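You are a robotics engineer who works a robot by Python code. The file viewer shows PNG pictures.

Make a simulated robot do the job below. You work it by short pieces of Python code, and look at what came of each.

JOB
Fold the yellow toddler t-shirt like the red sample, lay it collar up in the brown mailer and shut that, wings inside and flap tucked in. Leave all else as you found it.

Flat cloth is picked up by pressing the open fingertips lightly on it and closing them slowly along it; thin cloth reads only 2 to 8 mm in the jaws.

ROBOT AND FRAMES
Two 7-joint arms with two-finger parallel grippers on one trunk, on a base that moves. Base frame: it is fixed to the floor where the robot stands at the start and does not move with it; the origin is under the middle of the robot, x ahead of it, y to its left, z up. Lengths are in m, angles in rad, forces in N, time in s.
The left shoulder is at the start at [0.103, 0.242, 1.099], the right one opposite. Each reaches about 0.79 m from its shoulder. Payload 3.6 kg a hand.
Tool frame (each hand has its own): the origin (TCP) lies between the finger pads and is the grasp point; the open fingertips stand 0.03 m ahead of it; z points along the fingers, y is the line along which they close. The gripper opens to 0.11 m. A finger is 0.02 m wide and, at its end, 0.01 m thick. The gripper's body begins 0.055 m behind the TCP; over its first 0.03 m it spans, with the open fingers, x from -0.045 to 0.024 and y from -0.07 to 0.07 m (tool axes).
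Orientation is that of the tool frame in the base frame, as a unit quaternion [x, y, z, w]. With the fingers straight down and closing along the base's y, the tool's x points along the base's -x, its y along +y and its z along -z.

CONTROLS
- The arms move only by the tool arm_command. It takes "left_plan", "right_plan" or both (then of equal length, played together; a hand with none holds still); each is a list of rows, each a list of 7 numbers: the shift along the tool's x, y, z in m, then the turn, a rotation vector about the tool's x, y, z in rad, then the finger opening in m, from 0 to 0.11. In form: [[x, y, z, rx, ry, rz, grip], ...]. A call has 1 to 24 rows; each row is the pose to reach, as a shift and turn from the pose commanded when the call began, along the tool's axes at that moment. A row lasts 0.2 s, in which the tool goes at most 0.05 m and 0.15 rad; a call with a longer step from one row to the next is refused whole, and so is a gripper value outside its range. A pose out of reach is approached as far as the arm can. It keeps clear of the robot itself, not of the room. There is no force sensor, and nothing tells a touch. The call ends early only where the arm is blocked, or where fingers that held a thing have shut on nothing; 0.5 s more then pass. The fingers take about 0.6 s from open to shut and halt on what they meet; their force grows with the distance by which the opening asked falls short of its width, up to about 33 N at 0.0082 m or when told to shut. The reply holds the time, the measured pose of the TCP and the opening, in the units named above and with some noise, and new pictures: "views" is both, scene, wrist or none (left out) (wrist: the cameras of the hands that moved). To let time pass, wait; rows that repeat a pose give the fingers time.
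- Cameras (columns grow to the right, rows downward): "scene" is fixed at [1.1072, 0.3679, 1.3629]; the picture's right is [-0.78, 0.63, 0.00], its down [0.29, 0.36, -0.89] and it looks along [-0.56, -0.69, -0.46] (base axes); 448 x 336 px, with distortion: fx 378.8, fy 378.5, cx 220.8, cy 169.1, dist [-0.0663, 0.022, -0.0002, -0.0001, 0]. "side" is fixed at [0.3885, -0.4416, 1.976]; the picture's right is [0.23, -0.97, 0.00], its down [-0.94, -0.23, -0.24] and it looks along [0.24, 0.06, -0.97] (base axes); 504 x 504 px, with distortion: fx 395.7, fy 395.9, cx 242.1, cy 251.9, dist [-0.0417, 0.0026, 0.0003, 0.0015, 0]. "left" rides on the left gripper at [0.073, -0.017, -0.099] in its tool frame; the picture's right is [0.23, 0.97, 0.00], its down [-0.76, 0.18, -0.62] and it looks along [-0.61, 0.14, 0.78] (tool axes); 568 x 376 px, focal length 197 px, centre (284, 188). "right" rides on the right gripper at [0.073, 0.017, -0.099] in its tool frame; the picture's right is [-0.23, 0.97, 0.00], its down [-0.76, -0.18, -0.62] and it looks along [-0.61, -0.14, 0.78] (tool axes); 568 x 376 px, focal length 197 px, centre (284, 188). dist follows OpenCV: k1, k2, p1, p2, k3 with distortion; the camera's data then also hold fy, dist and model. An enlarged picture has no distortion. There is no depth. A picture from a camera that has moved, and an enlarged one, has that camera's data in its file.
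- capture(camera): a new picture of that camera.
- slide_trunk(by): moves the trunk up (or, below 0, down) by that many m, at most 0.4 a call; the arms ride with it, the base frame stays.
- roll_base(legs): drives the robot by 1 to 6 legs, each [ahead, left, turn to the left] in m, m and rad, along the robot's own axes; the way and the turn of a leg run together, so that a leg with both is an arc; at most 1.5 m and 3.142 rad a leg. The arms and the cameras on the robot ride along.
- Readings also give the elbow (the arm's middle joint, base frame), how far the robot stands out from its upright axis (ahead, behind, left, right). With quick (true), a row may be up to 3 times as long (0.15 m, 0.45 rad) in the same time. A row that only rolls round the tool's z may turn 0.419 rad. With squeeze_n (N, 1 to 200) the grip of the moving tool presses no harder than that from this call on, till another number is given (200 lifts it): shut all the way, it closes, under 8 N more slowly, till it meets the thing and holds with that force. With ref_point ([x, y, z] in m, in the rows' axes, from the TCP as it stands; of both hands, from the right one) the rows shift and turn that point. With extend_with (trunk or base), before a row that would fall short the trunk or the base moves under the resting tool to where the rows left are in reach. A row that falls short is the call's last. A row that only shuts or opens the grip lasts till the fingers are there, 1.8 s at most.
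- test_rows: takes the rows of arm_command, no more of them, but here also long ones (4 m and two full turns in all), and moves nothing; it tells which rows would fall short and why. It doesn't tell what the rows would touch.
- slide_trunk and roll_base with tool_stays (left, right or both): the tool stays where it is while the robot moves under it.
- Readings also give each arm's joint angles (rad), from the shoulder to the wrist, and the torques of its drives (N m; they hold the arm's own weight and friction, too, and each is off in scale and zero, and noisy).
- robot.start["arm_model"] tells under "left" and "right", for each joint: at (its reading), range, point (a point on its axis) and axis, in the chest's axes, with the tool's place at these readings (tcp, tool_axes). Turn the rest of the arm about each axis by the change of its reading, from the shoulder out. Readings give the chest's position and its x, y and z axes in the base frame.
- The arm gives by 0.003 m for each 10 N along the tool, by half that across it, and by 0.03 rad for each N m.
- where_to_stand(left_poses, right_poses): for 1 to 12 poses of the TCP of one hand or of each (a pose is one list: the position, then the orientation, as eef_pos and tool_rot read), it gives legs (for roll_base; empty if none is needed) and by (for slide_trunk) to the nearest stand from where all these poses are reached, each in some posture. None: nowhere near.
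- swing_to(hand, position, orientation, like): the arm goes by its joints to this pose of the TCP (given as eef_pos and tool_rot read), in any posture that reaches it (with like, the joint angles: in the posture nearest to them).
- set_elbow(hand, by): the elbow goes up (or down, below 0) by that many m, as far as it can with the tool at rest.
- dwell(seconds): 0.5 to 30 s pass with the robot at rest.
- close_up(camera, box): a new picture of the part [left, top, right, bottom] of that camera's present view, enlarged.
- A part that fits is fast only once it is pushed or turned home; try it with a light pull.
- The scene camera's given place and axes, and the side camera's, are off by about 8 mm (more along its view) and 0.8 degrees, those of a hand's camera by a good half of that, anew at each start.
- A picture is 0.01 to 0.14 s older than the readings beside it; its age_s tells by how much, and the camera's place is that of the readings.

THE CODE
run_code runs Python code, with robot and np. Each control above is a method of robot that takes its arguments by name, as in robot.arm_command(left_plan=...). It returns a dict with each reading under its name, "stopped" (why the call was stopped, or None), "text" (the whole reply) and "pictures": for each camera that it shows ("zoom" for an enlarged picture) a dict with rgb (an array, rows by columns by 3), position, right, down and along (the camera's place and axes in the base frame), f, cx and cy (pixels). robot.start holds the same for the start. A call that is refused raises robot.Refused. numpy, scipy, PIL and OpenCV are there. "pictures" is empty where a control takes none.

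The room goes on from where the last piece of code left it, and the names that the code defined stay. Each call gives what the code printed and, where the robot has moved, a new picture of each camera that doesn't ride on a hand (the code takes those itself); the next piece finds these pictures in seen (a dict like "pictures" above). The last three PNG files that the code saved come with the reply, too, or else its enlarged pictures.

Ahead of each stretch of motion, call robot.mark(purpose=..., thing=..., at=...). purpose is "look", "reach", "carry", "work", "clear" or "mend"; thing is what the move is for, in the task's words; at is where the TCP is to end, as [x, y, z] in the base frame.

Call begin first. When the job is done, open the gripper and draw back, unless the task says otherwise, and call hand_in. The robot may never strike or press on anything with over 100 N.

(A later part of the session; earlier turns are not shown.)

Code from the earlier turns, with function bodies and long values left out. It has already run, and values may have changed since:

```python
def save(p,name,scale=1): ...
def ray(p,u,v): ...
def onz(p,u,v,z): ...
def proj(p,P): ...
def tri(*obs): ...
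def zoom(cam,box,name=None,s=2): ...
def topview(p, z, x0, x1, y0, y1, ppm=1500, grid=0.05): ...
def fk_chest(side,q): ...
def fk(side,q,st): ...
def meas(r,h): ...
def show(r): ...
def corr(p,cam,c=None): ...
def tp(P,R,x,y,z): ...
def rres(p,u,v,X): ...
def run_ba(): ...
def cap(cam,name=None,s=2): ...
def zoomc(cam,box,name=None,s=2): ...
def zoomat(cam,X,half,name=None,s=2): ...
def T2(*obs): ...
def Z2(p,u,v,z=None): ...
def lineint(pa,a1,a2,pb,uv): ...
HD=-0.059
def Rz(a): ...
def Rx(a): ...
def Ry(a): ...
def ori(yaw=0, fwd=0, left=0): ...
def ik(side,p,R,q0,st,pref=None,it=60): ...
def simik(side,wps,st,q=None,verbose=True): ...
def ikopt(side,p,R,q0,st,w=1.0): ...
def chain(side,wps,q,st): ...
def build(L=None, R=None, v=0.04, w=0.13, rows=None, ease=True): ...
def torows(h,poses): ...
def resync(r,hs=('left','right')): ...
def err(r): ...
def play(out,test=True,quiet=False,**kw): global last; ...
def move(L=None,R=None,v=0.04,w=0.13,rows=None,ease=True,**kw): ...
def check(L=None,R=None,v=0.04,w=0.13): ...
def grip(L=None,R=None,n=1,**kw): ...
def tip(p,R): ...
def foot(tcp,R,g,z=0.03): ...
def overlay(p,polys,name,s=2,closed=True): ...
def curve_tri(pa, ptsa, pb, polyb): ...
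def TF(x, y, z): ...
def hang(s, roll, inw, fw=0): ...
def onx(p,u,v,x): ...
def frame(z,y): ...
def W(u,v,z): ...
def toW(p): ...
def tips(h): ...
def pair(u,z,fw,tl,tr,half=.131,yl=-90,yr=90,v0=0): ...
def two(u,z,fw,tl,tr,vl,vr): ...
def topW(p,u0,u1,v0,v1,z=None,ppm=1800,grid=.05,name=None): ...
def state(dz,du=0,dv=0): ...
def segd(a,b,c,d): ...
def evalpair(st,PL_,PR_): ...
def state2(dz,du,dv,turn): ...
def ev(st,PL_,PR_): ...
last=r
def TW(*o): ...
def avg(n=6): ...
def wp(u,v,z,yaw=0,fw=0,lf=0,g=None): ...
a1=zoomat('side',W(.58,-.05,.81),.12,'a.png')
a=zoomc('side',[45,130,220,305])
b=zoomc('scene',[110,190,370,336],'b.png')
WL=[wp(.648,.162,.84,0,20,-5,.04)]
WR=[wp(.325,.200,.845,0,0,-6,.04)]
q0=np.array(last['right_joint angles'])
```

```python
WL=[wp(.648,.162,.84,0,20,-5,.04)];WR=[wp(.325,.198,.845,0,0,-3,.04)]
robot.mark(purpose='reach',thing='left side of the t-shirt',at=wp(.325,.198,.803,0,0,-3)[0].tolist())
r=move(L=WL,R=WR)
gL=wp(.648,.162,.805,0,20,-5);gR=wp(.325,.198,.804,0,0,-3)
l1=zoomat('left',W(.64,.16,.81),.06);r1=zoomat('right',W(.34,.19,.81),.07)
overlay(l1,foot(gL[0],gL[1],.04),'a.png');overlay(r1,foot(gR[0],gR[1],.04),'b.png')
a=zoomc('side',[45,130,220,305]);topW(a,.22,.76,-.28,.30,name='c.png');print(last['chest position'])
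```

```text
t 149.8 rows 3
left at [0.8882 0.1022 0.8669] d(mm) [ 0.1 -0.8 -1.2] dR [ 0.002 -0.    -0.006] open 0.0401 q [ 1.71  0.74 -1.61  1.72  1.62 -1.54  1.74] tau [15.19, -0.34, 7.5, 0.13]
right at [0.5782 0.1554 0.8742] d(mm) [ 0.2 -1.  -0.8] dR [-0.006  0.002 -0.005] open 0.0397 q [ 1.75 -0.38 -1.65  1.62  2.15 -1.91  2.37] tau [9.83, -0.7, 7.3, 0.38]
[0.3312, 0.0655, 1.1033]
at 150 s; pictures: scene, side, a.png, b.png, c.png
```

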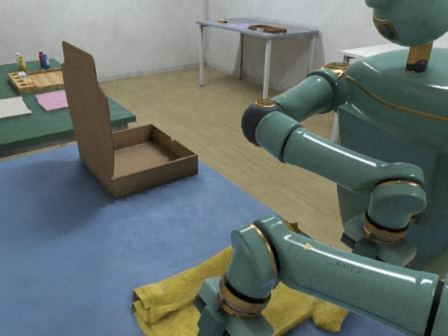

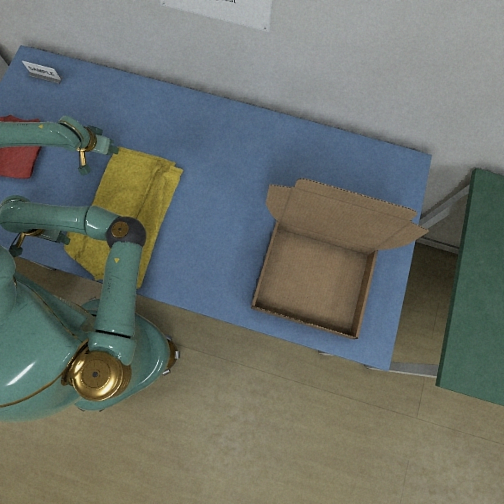

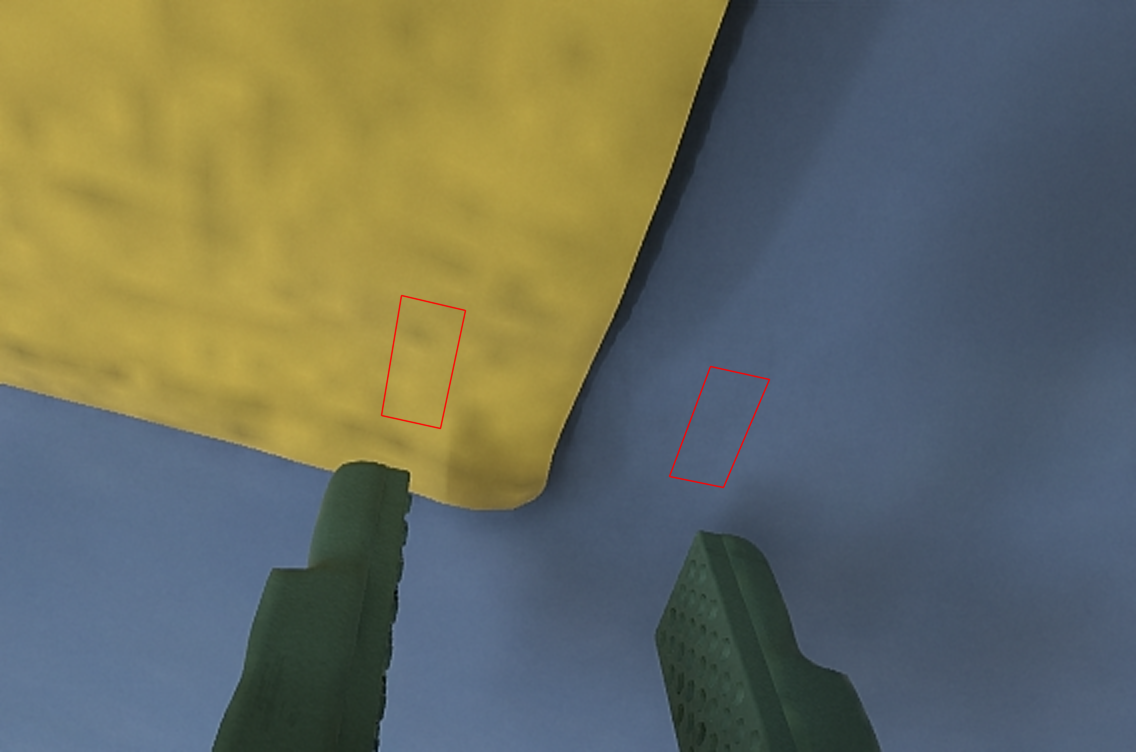

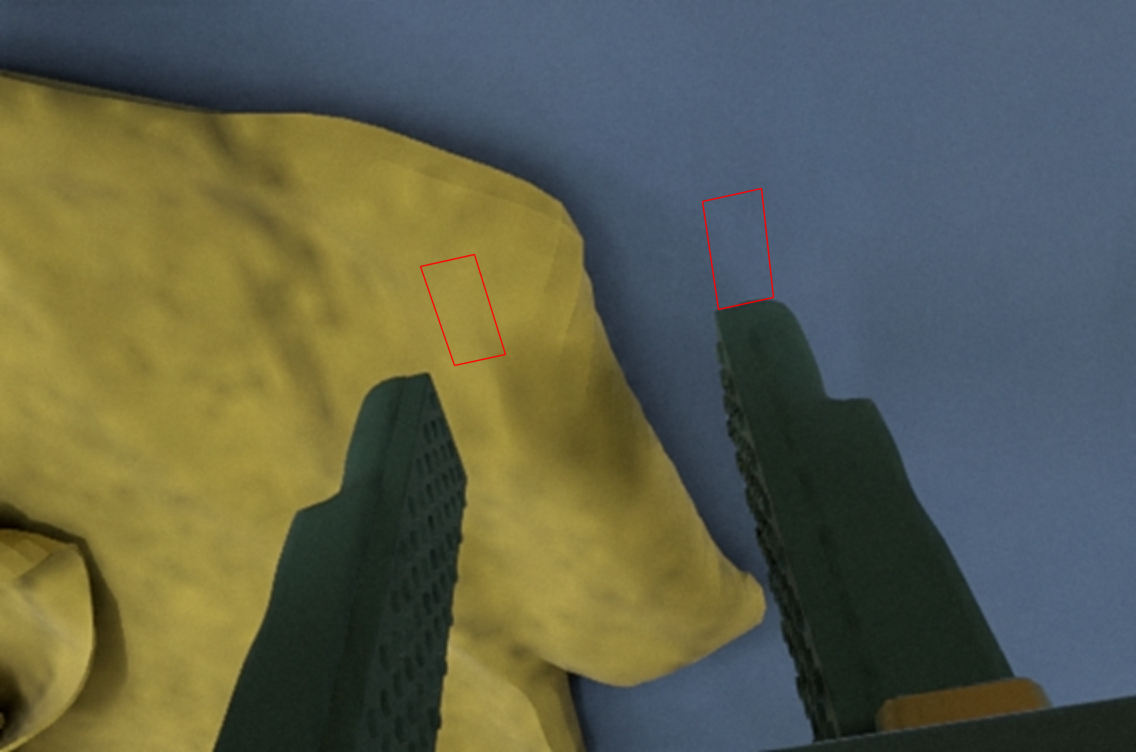

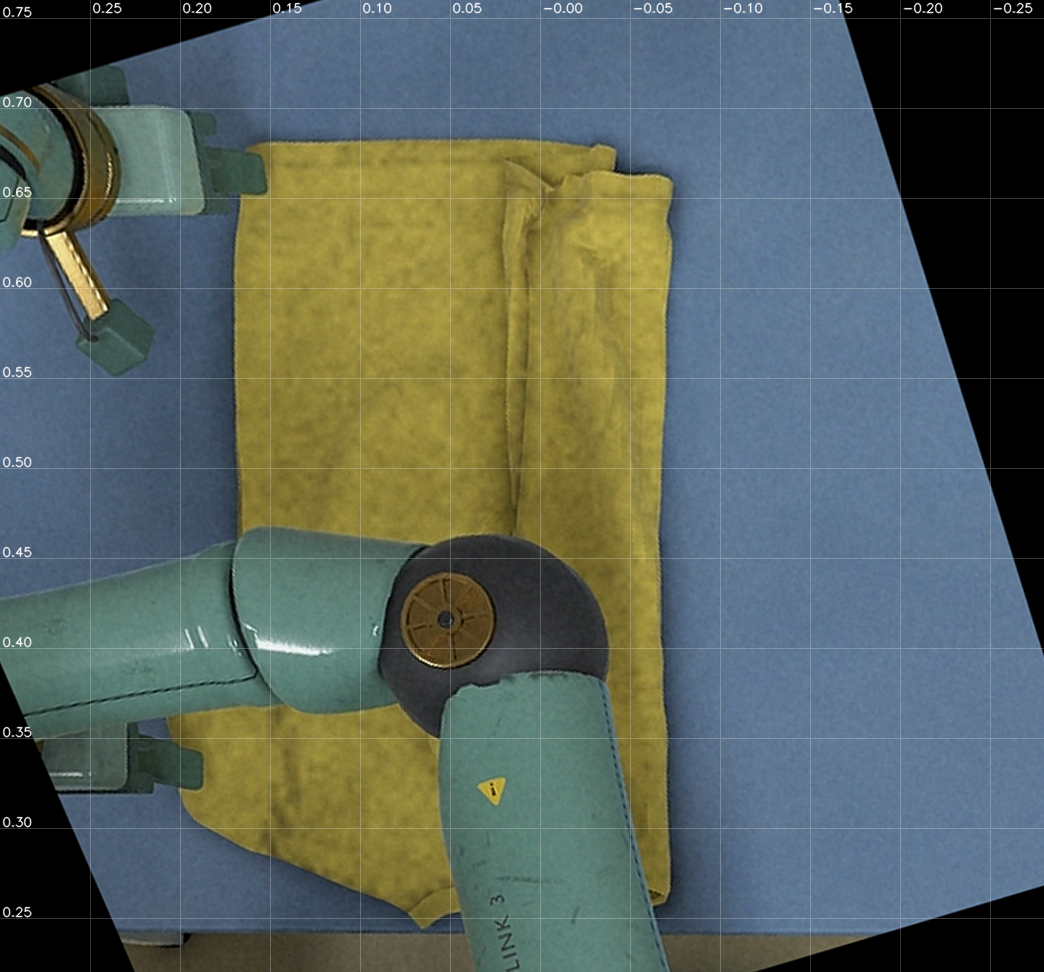

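```python
r=move(L=[wp(.650,.160,.8045,0,20,-5,.04)],R=[wp(.327,.194,.8035,0,0,-3,.04)],v=.015)
if r:
    r=move(L=[wp(.650,.144,.8048,0,20,-5,0)],R=[wp(.327,.178,.804,0,0,-3,0)],rows=6,ease=False)
    l2=zoomat('left',W(.65,.145,.81),.045,'a.png');r2=zoomat('right',W(.33,.18,.81),.05,'b.png')
```

```text
t 150.7 rows 3
left at [0.8897 0.1008 0.8329] d(mm) [-0.3 -0.1  0.3] dR [ 0.002 -0.002 -0.006] open 0.0401 q [ 1.64  0.72 -1.62  1.68  1.54 -1.47  1.73] tau [12.47, -0.16, 6.39, -0.32]
right at [0.5806 0.1529 0.8336] d(mm) [0.8 0.7 0.1] dR [-0.006  0.    -0.005] open 0.0397 q [ 1.64 -0.36 -1.71  1.6   2.03 -1.88  2.34] tau [9.4, -1.29, 5.39, 0.65]
t 152.4 rows 6
left at [0.8889 0.0846 0.8326] d(mm) [-0.2 -0.3 -0.3] dR [ 0.002  0.    -0.004] open 0.0021 q [ 1.64  0.67 -1.62  1.65  1.54 -1.48  1.75] tau [14.1, -0.51, 6.97, 0.75]
right at [0.5791 0.137  0.8345] d(mm) [0.3 0.7 0.5] dR [-0.004 -0.002 -0.003] open 0.0038 q [ 1.66 -0.31 -1.71  1.67  2.02 -1.88  2.34] tau [9.67, -0.63, 5.61, 0.18]
at 152 s; pictures: scene, side, a.png, b.png
```

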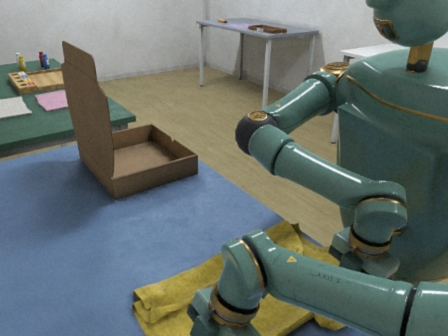

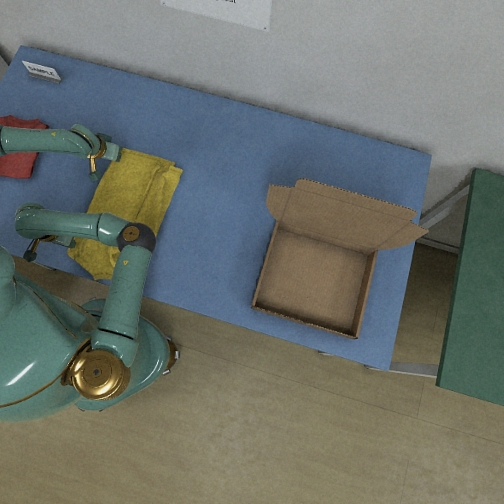

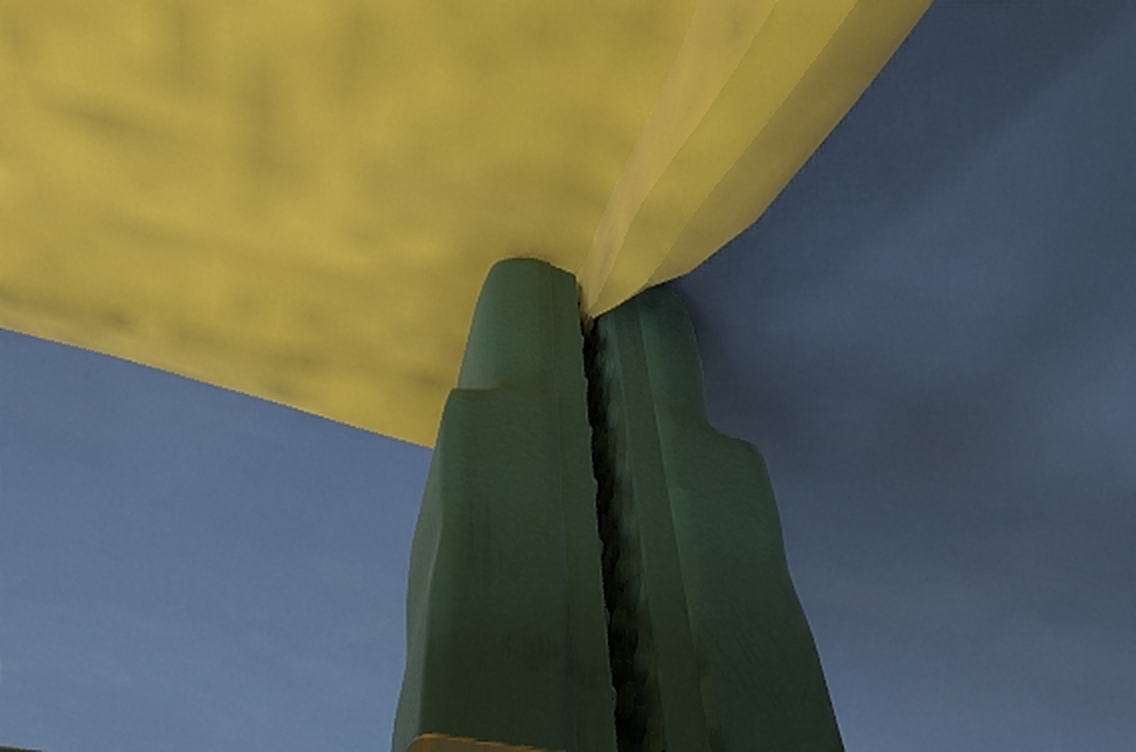

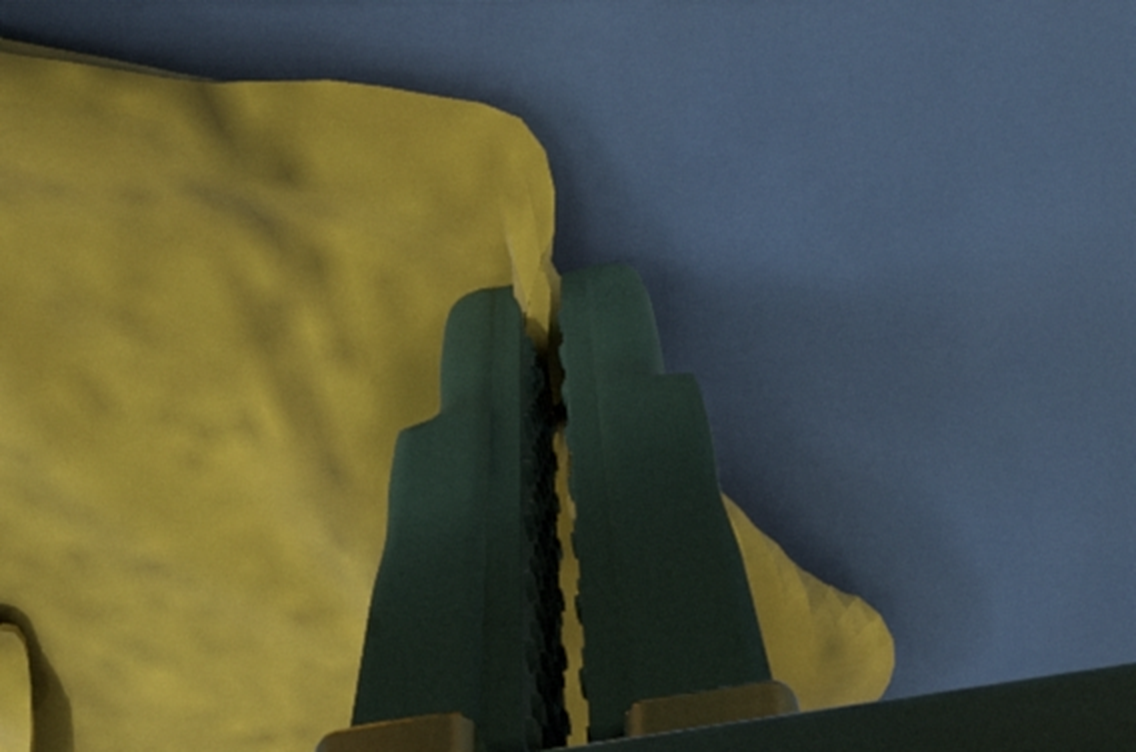

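```python
WL=[wp(.650,.140,.822,0,20,-4),wp(.650,.126,.835,0,20,1),wp(.650,.106,.840,0,21,8),wp(.650,.087,.834,0,22,14),wp(.650,.073,.822,0,23,20)]
WR=[wp(.327,.170,.832,0,0,-1),wp(.327,.140,.862,0,0,3),wp(.327,.100,.872,0,0,8),wp(.327,.058,.858,0,0,13),wp(.327,.033,.830,0,0,17)]
simik('right',WR,last);check(L=WL,R=WR,v=.025)
robot.mark(purpose='work',thing='left side of the t-shirt',at=WR[-1][0].tolist())
r=move(L=WL,R=WR,v=.025)
if r:
    print(toW(last['left_elbow']),toW(last['right_elbow']))
    a=zoomc('side',[45,130,220,305]);topW(a,.22,.76,-.28,.30,name='a.png');b=zoomc('scene',[110,190,370,336],'b.png');pr=cap('right','c.png')
```

```text
right [0.578 0.127 0.862] q [ 1.7  -0.26 -1.66  1.75  2.07 -1.88  2.35] err 0.000 elbow [ 0.59 -0.16  1.07]
right [0.576 0.095 0.892] q [ 1.74 -0.11 -1.58  1.9   2.09 -1.87  2.35] err 0.000 elbow [ 0.58 -0.2   1.08]
right [0.574 0.053 0.902] q [ 1.7   0.08 -1.52  2.07  2.06 -1.84  2.31] err 0.000 elbow [ 0.57 -0.26  1.07]
right [0.571 0.008 0.887] q [ 1.59  0.28 -1.48  2.2   1.96 -1.8   2.19] err 0.000 elbow [ 0.54 -0.32  1.04]
right [ 0.57  -0.019  0.859] q [ 1.45  0.43 -1.45  2.24  1.84 -1.74  2.05] err 0.000 elbow [ 0.51 -0.35  1.  ]
9 rows: every row is in reach
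t 154.8 rows 9
left at [0.883  0.0016 0.8471] d(mm) [ 0.1  0.  -0.8] dR [-0.002  0.006 -0.007] open 0.0021 q [ 1.76  0.16 -1.8   1.23  1.77 -1.93  2.  ] tau [16.4, -0.11, 6.53, -0.73]
right at [ 0.5698 -0.019   0.858 ] d(mm) [ 0.1 -0.2 -0.7] dR [ 0.     0.001 -0.002] open 0.0038 q [ 1.44  0.43 -1.45  2.24  1.84 -1.74  2.06] tau [11.7, -1.15, 5.54, 1.66]
[0.4702 0.2659 1.0801] [ 0.2822 -0.3141  0.998 ]
at 155 s; pictures: scene, side, a.png, b.png, c.png
```

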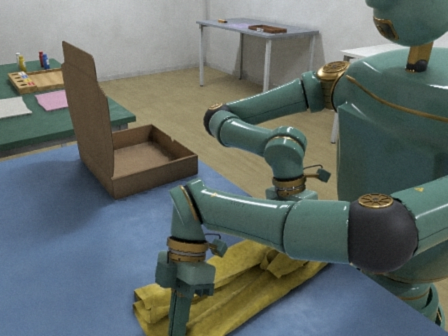

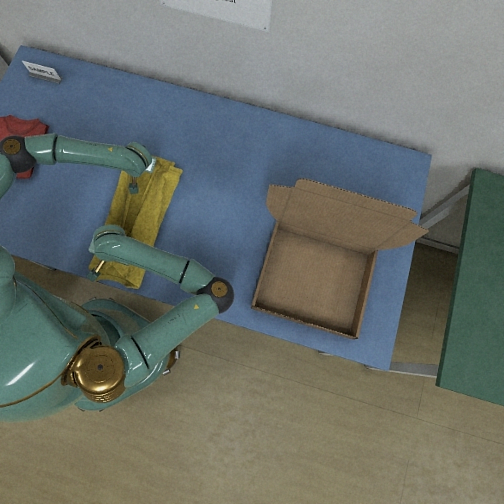

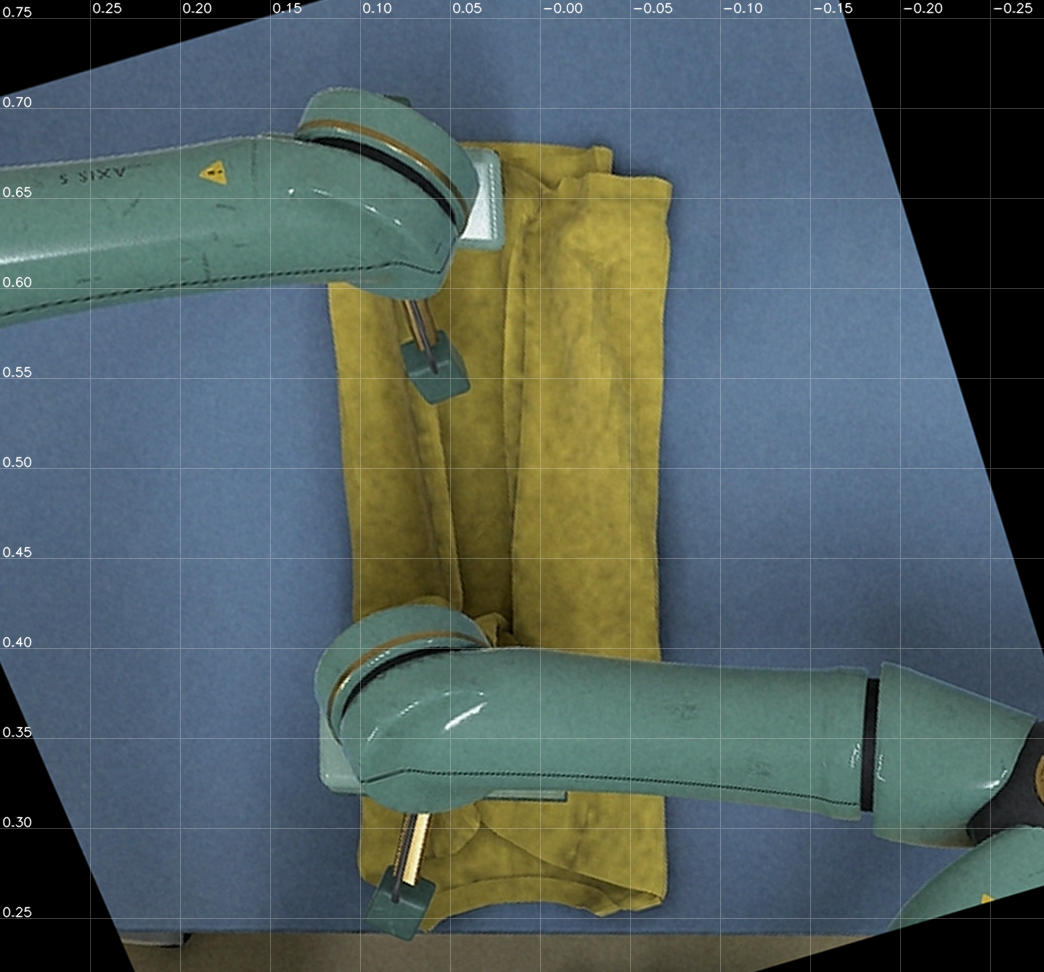

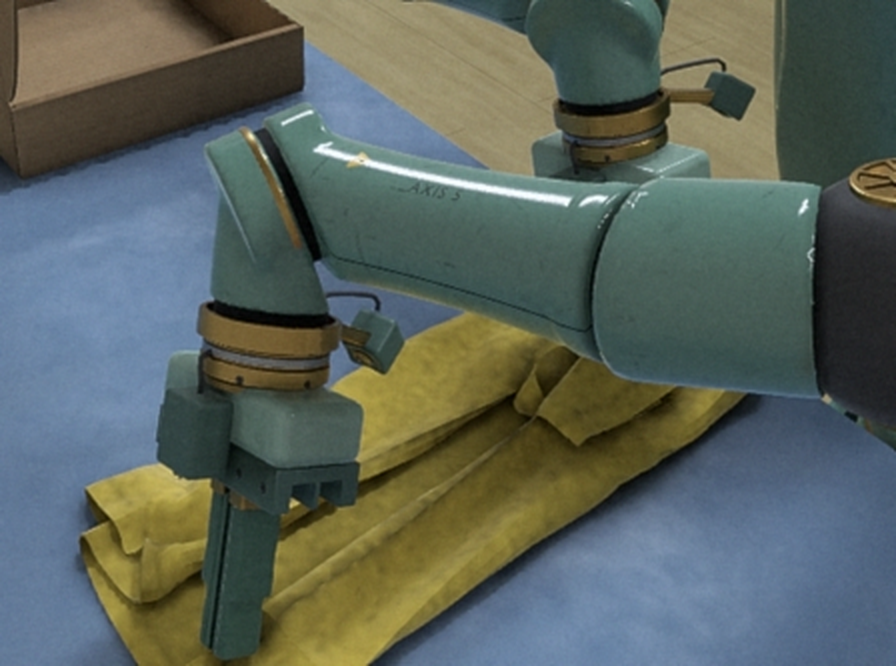

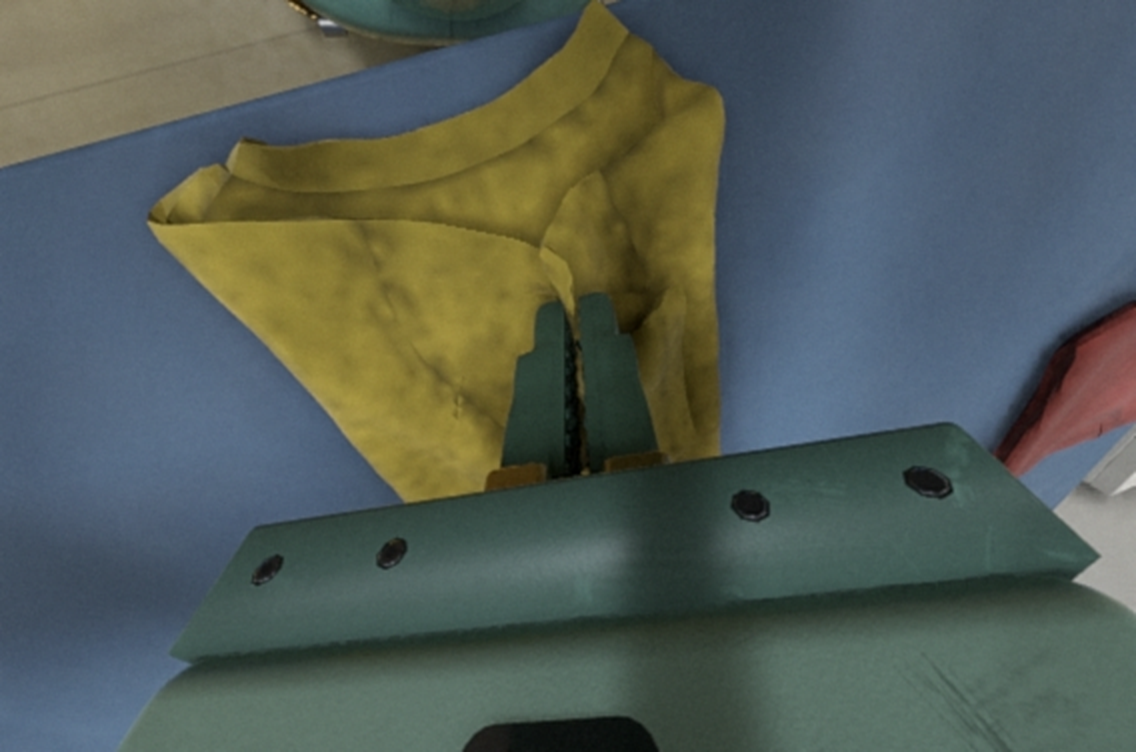

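```python
r=move(L=[wp(.651,.055,.821,0,23,22),wp(.652,.040,.817,0,23,24)],R=[wp(.327,.032,.826,0,0,18),wp(.327,.031,.822,0,0,19)],v=.012)
a=zoomc('side',[45,130,220,305]);topW(a,.22,.76,-.28,.30,name='a.png');pl=cap('left','b.png');b=zoomc('scene',[110,190,370,336],'c.png')
```

```text
t 156.0 rows 3
left at [ 0.8828 -0.0341  0.8414] d(mm) [-0.2 -0.7 -0.7] dR [ 0.001 -0.     0.001] open 0.0021 q [ 1.73 -0.03 -1.82  0.97  1.79 -1.98  1.96] tau [17.62, -0.48, 5.35, -0.93]
right at [ 0.5701 -0.0216  0.8491] d(mm) [ 0.6  0.2 -1.3] dR [ 0.004 -0.    -0.002] open 0.0036 q [ 1.39  0.46 -1.44  2.25  1.8  -1.71  2.  ] tau [11.58, -1.22, 5.74, 2.17]
at 156 s; pictures: scene, side, a.png, b.png, c.png
```

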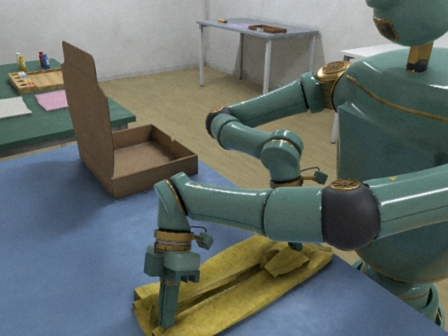

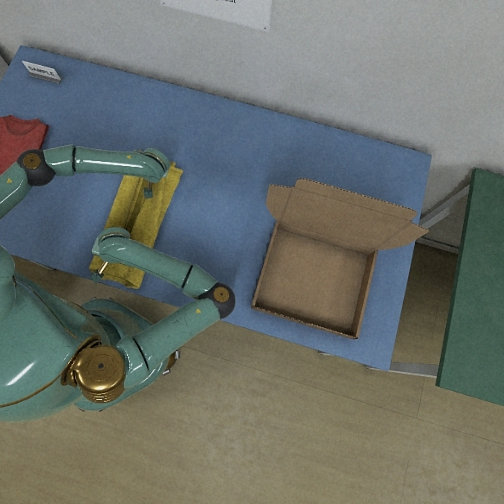

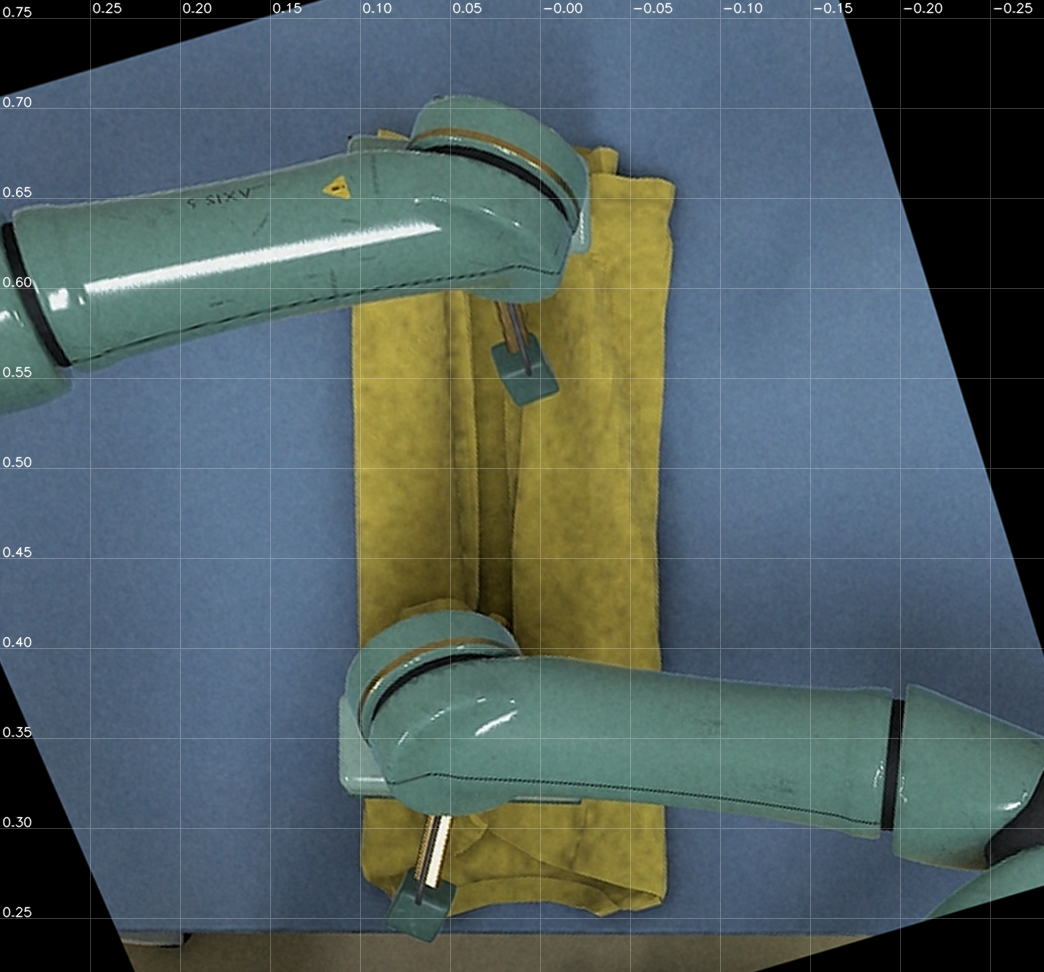

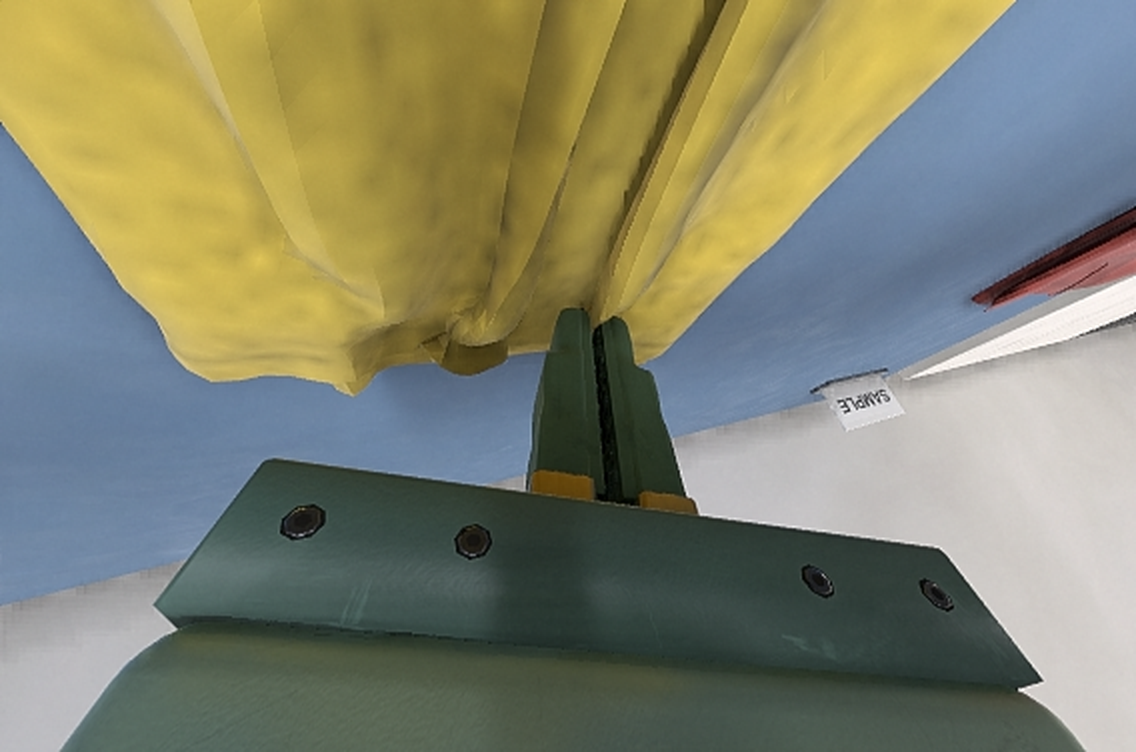

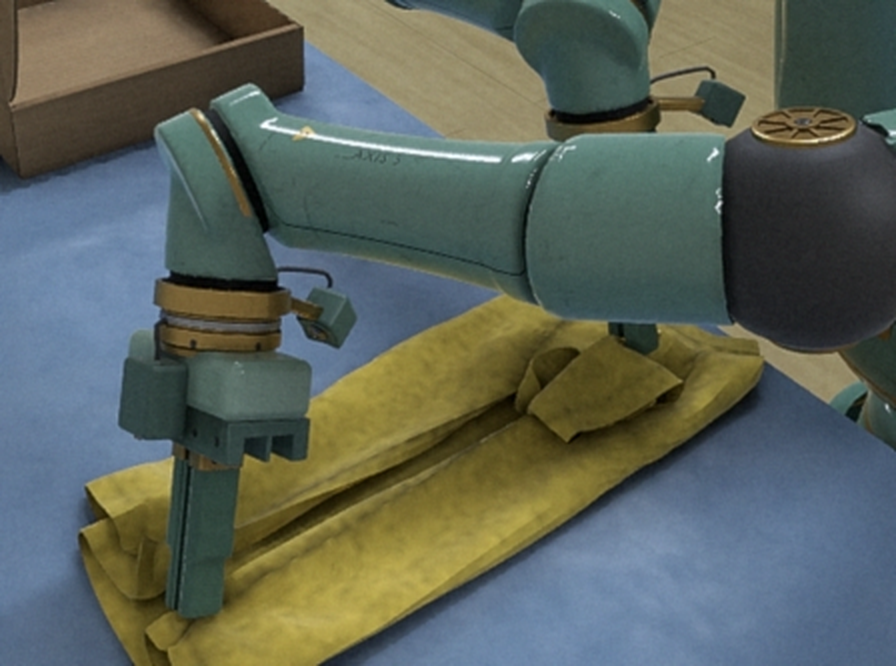

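```python
robot.mark(purpose='clear',thing='left side of the t-shirt',at=W(.327,.02,.96).tolist())
r=move(L=[wp(.652,.034,.820,0,23,24,.02),wp(.652,.022,.838,0,23,22,.028)],R=[wp(.327,.026,.825,0,0,19,.02),wp(.327,.014,.845,0,0,18,.028)],v=[.004,.012],ease=False,quiet=True)
r=robot.slide_trunk(by=0.10);last=r;resync(r);print(r['stopped'])
def goto(u,v,hd=HD):
    x,y,h=last['robot x, y, heading'];d=W(u,v,0)-[x,y,0];t=hd-h
    ch=Rz(-(h+t/2))@d
    if abs(t)>1e-3: ch*= (t/2)/np.sin(t/2)
    return [float(ch[0]),float(ch[1]),float(t)]
robot.mark(purpose='reach',thing='shoulders of the t-shirt',at=W(.277,.083,.86).tolist())
r=robot.roll_base(legs=[goto(-.003,.013)]);last=r;resync(r);print(r['stopped'],r['robot x, y, heading'],toW([*r['robot x, y, heading'][:2],0]));err(r)
print(toW(tips('left')),toW(tips('right')))
a=zoomc('side',[45,130,220,305]);topW(a,.22,.76,-.28,.30,name='a.png');b=zoomc('scene',[110,190,370,336],'b.png');pr=cap('right','c.png')
```

```text
None
None [0.2429, -0.011, -0.048] [0.0003 0.0127 0.    ]
left at [0.8875 0.0167 0.9622] d(mm) [0. 0. 0.] dR [0. 0. 0.] open 0.0279 q [ 1.46 -0.21 -1.25  0.56  1.27 -2.04  1.66] tau [17.36, -2.14, 3.17, 1.95]
right at [ 0.5826 -0.0534  0.9728] d(mm) [0. 0. 0.] dR [0. 0. 0.] open 0.0279 q [ 1.67  0.52 -1.71  2.16  1.9  -1.35  1.77] tau [12.27, 0.35, 6.75, 0.53]
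[0.6504 0.0918 0.9367] [ 3.396e-01 -5.000e-04  9.443e-01]
at 161 s; pictures: scene, side, a.png, b.png, c.png
```

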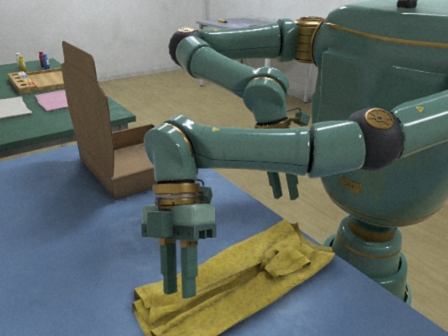

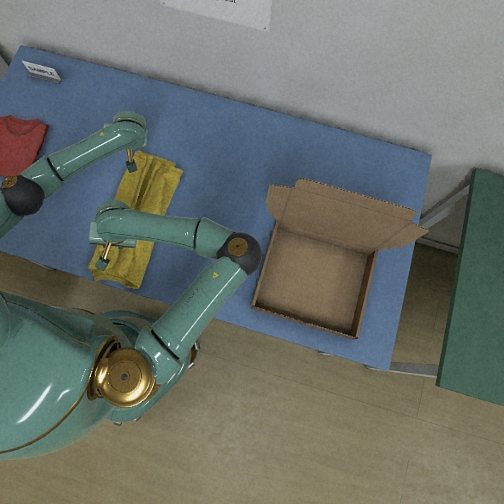

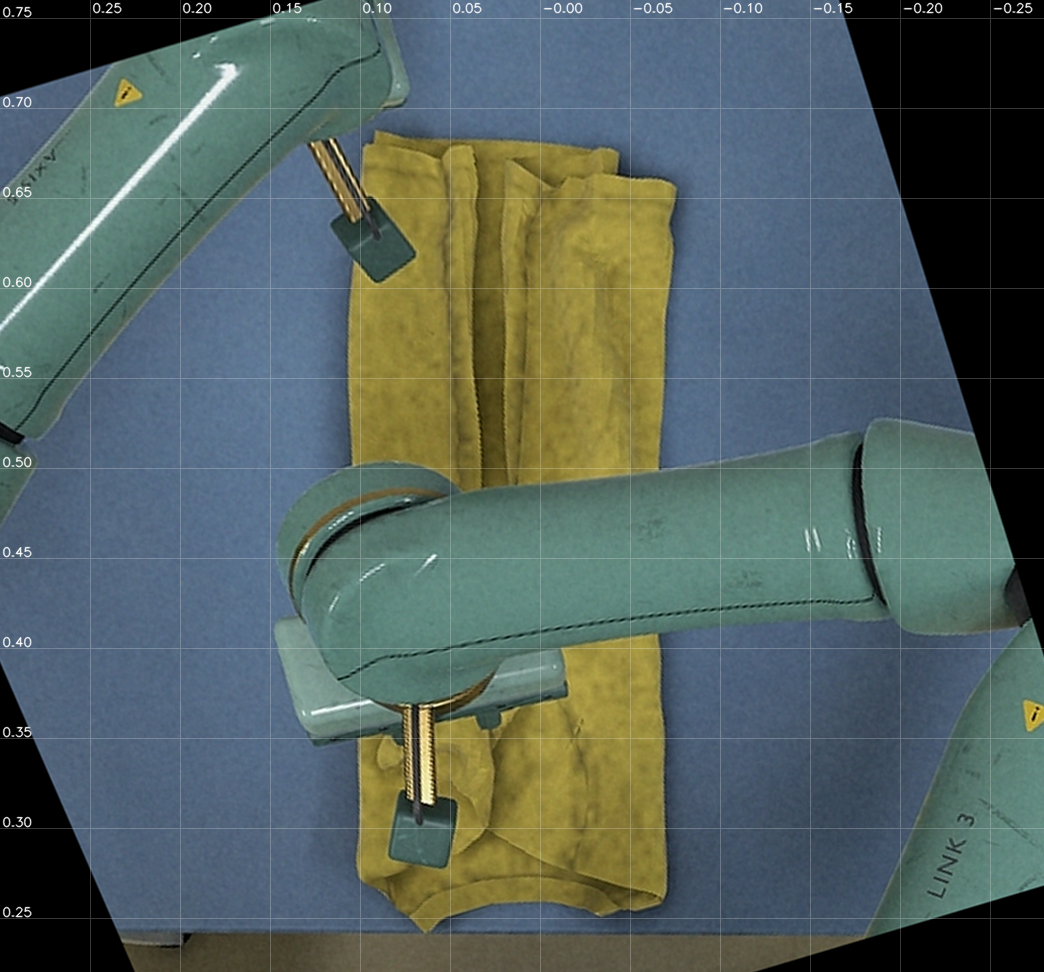

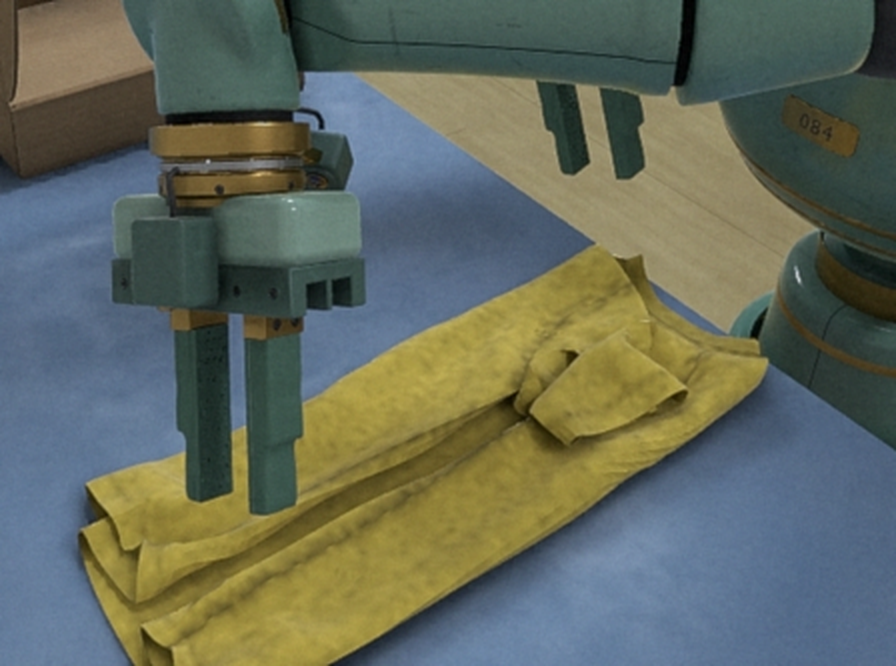

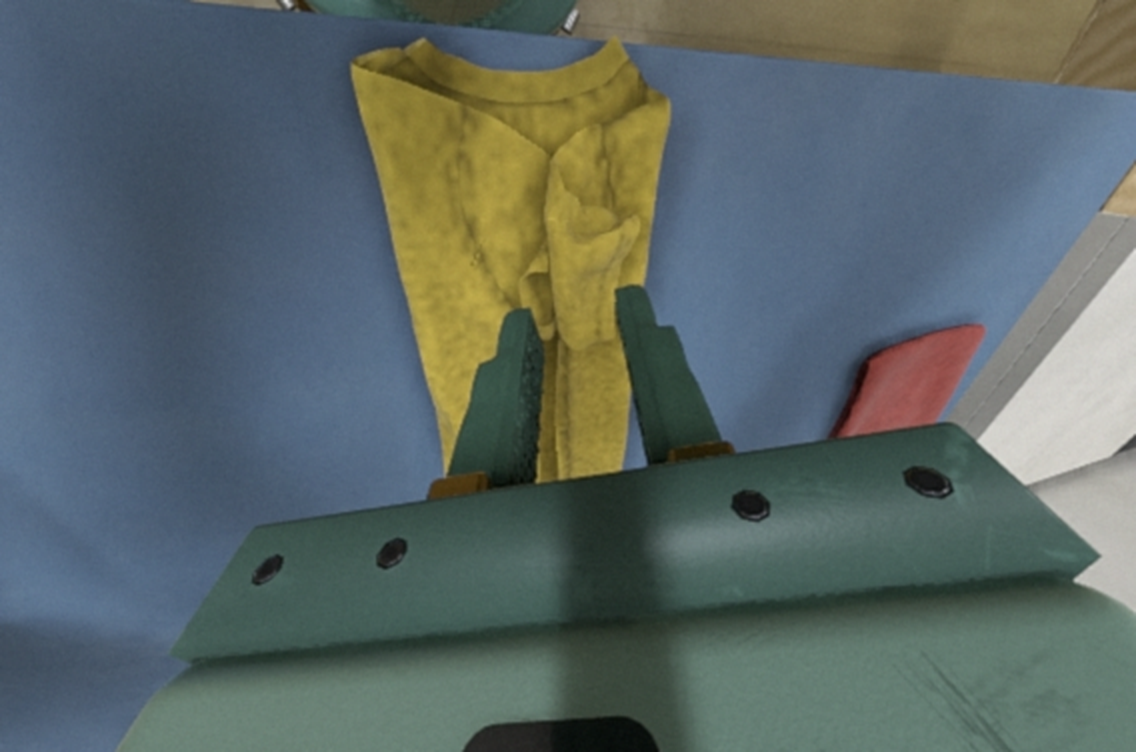

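```python
r1=zoomat('right',W(.36,.045,.82),.07,'a.png');b1=zoomat('scene',W(.36,.045,.82),.06,'b.png')
```

```text
at 161 s; pictures: a.png, b.png
```

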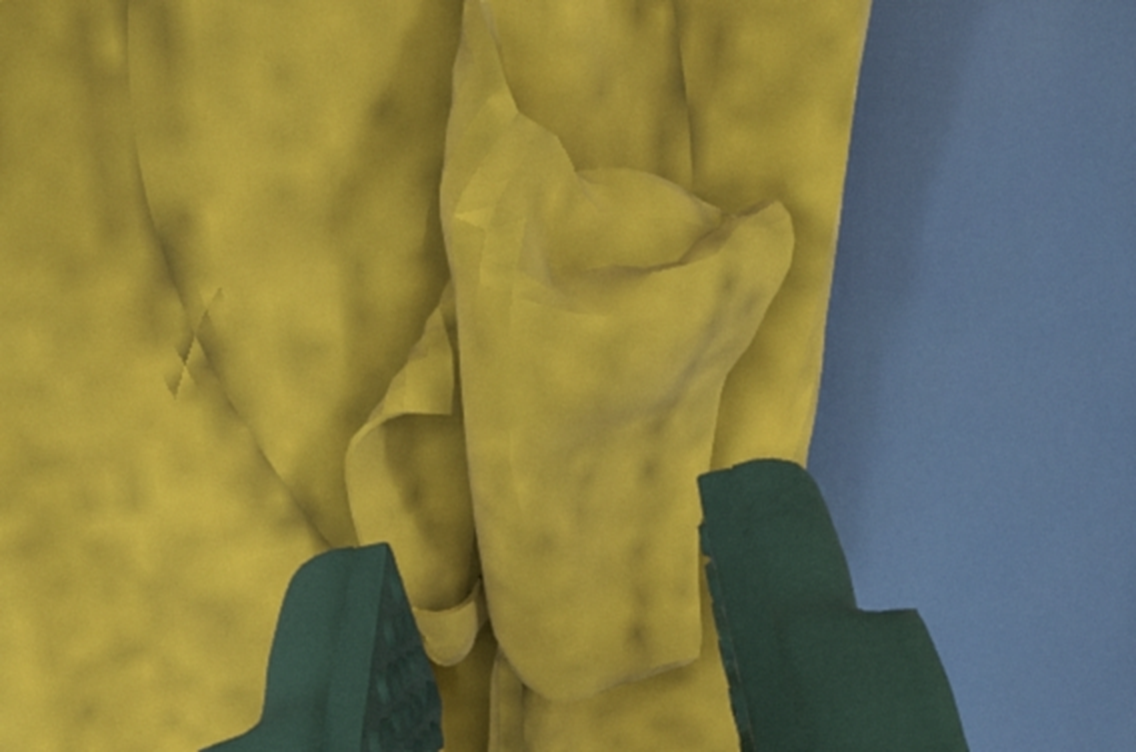

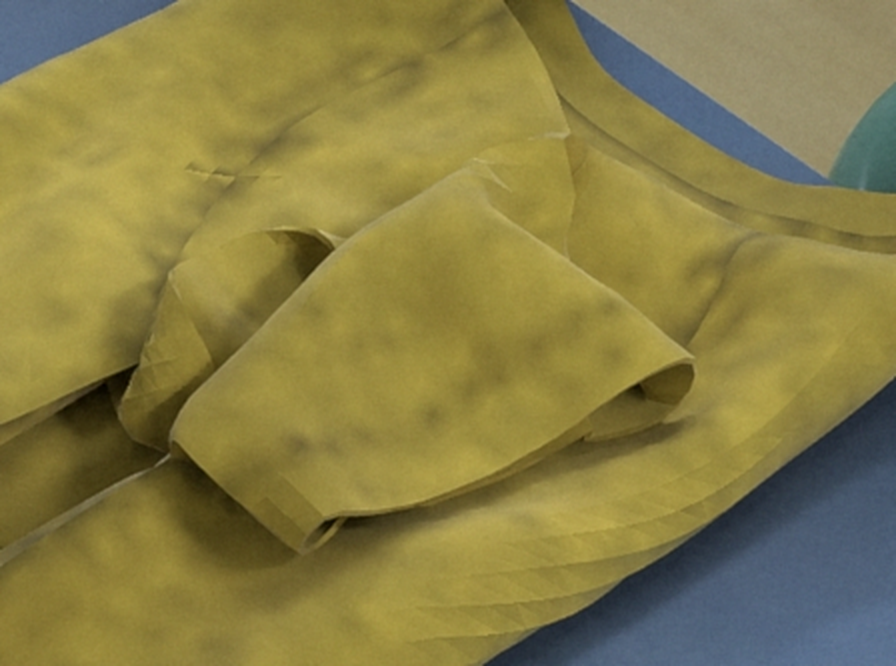

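```python
print('top corner',TW((r1,785,207),(b1,693,358)),'under corner',TW((r1,699,658),(b1,322,520)),'hinge far',TW((r1,497,645),(b1,172,440)),'peak',TW((r1,515,110),(b1,487,197)),'ring',TW((r1,348,450),(b1,172,272)))
b2=zoomat('scene',W(.27,.02,.81),.10,'a.png');r2=zoomat('right',W(.27,.015,.81),.08,'b.png');a2=zoomat('side',W(.28,.015,.81),.11,'c.png')
```

```text
top corner (array([0.3318, 0.0794, 0.8253]), [0.0012, 0.0012]) under corner (array([0.4177, 0.0715, 0.8265]), [0.0008, 0.0008]) hinge far (array([0.416 , 0.0322, 0.8138]), [0.0011, 0.0011]) peak (array([0.3208, 0.0266, 0.8212]), [0.0081, 0.0081]) ring (array([ 3.783e-01, -3.000e-04,  8.097e-01]), [0.0074, 0.0074])
at 161 s; pictures: a.png, b.png, c.png
```

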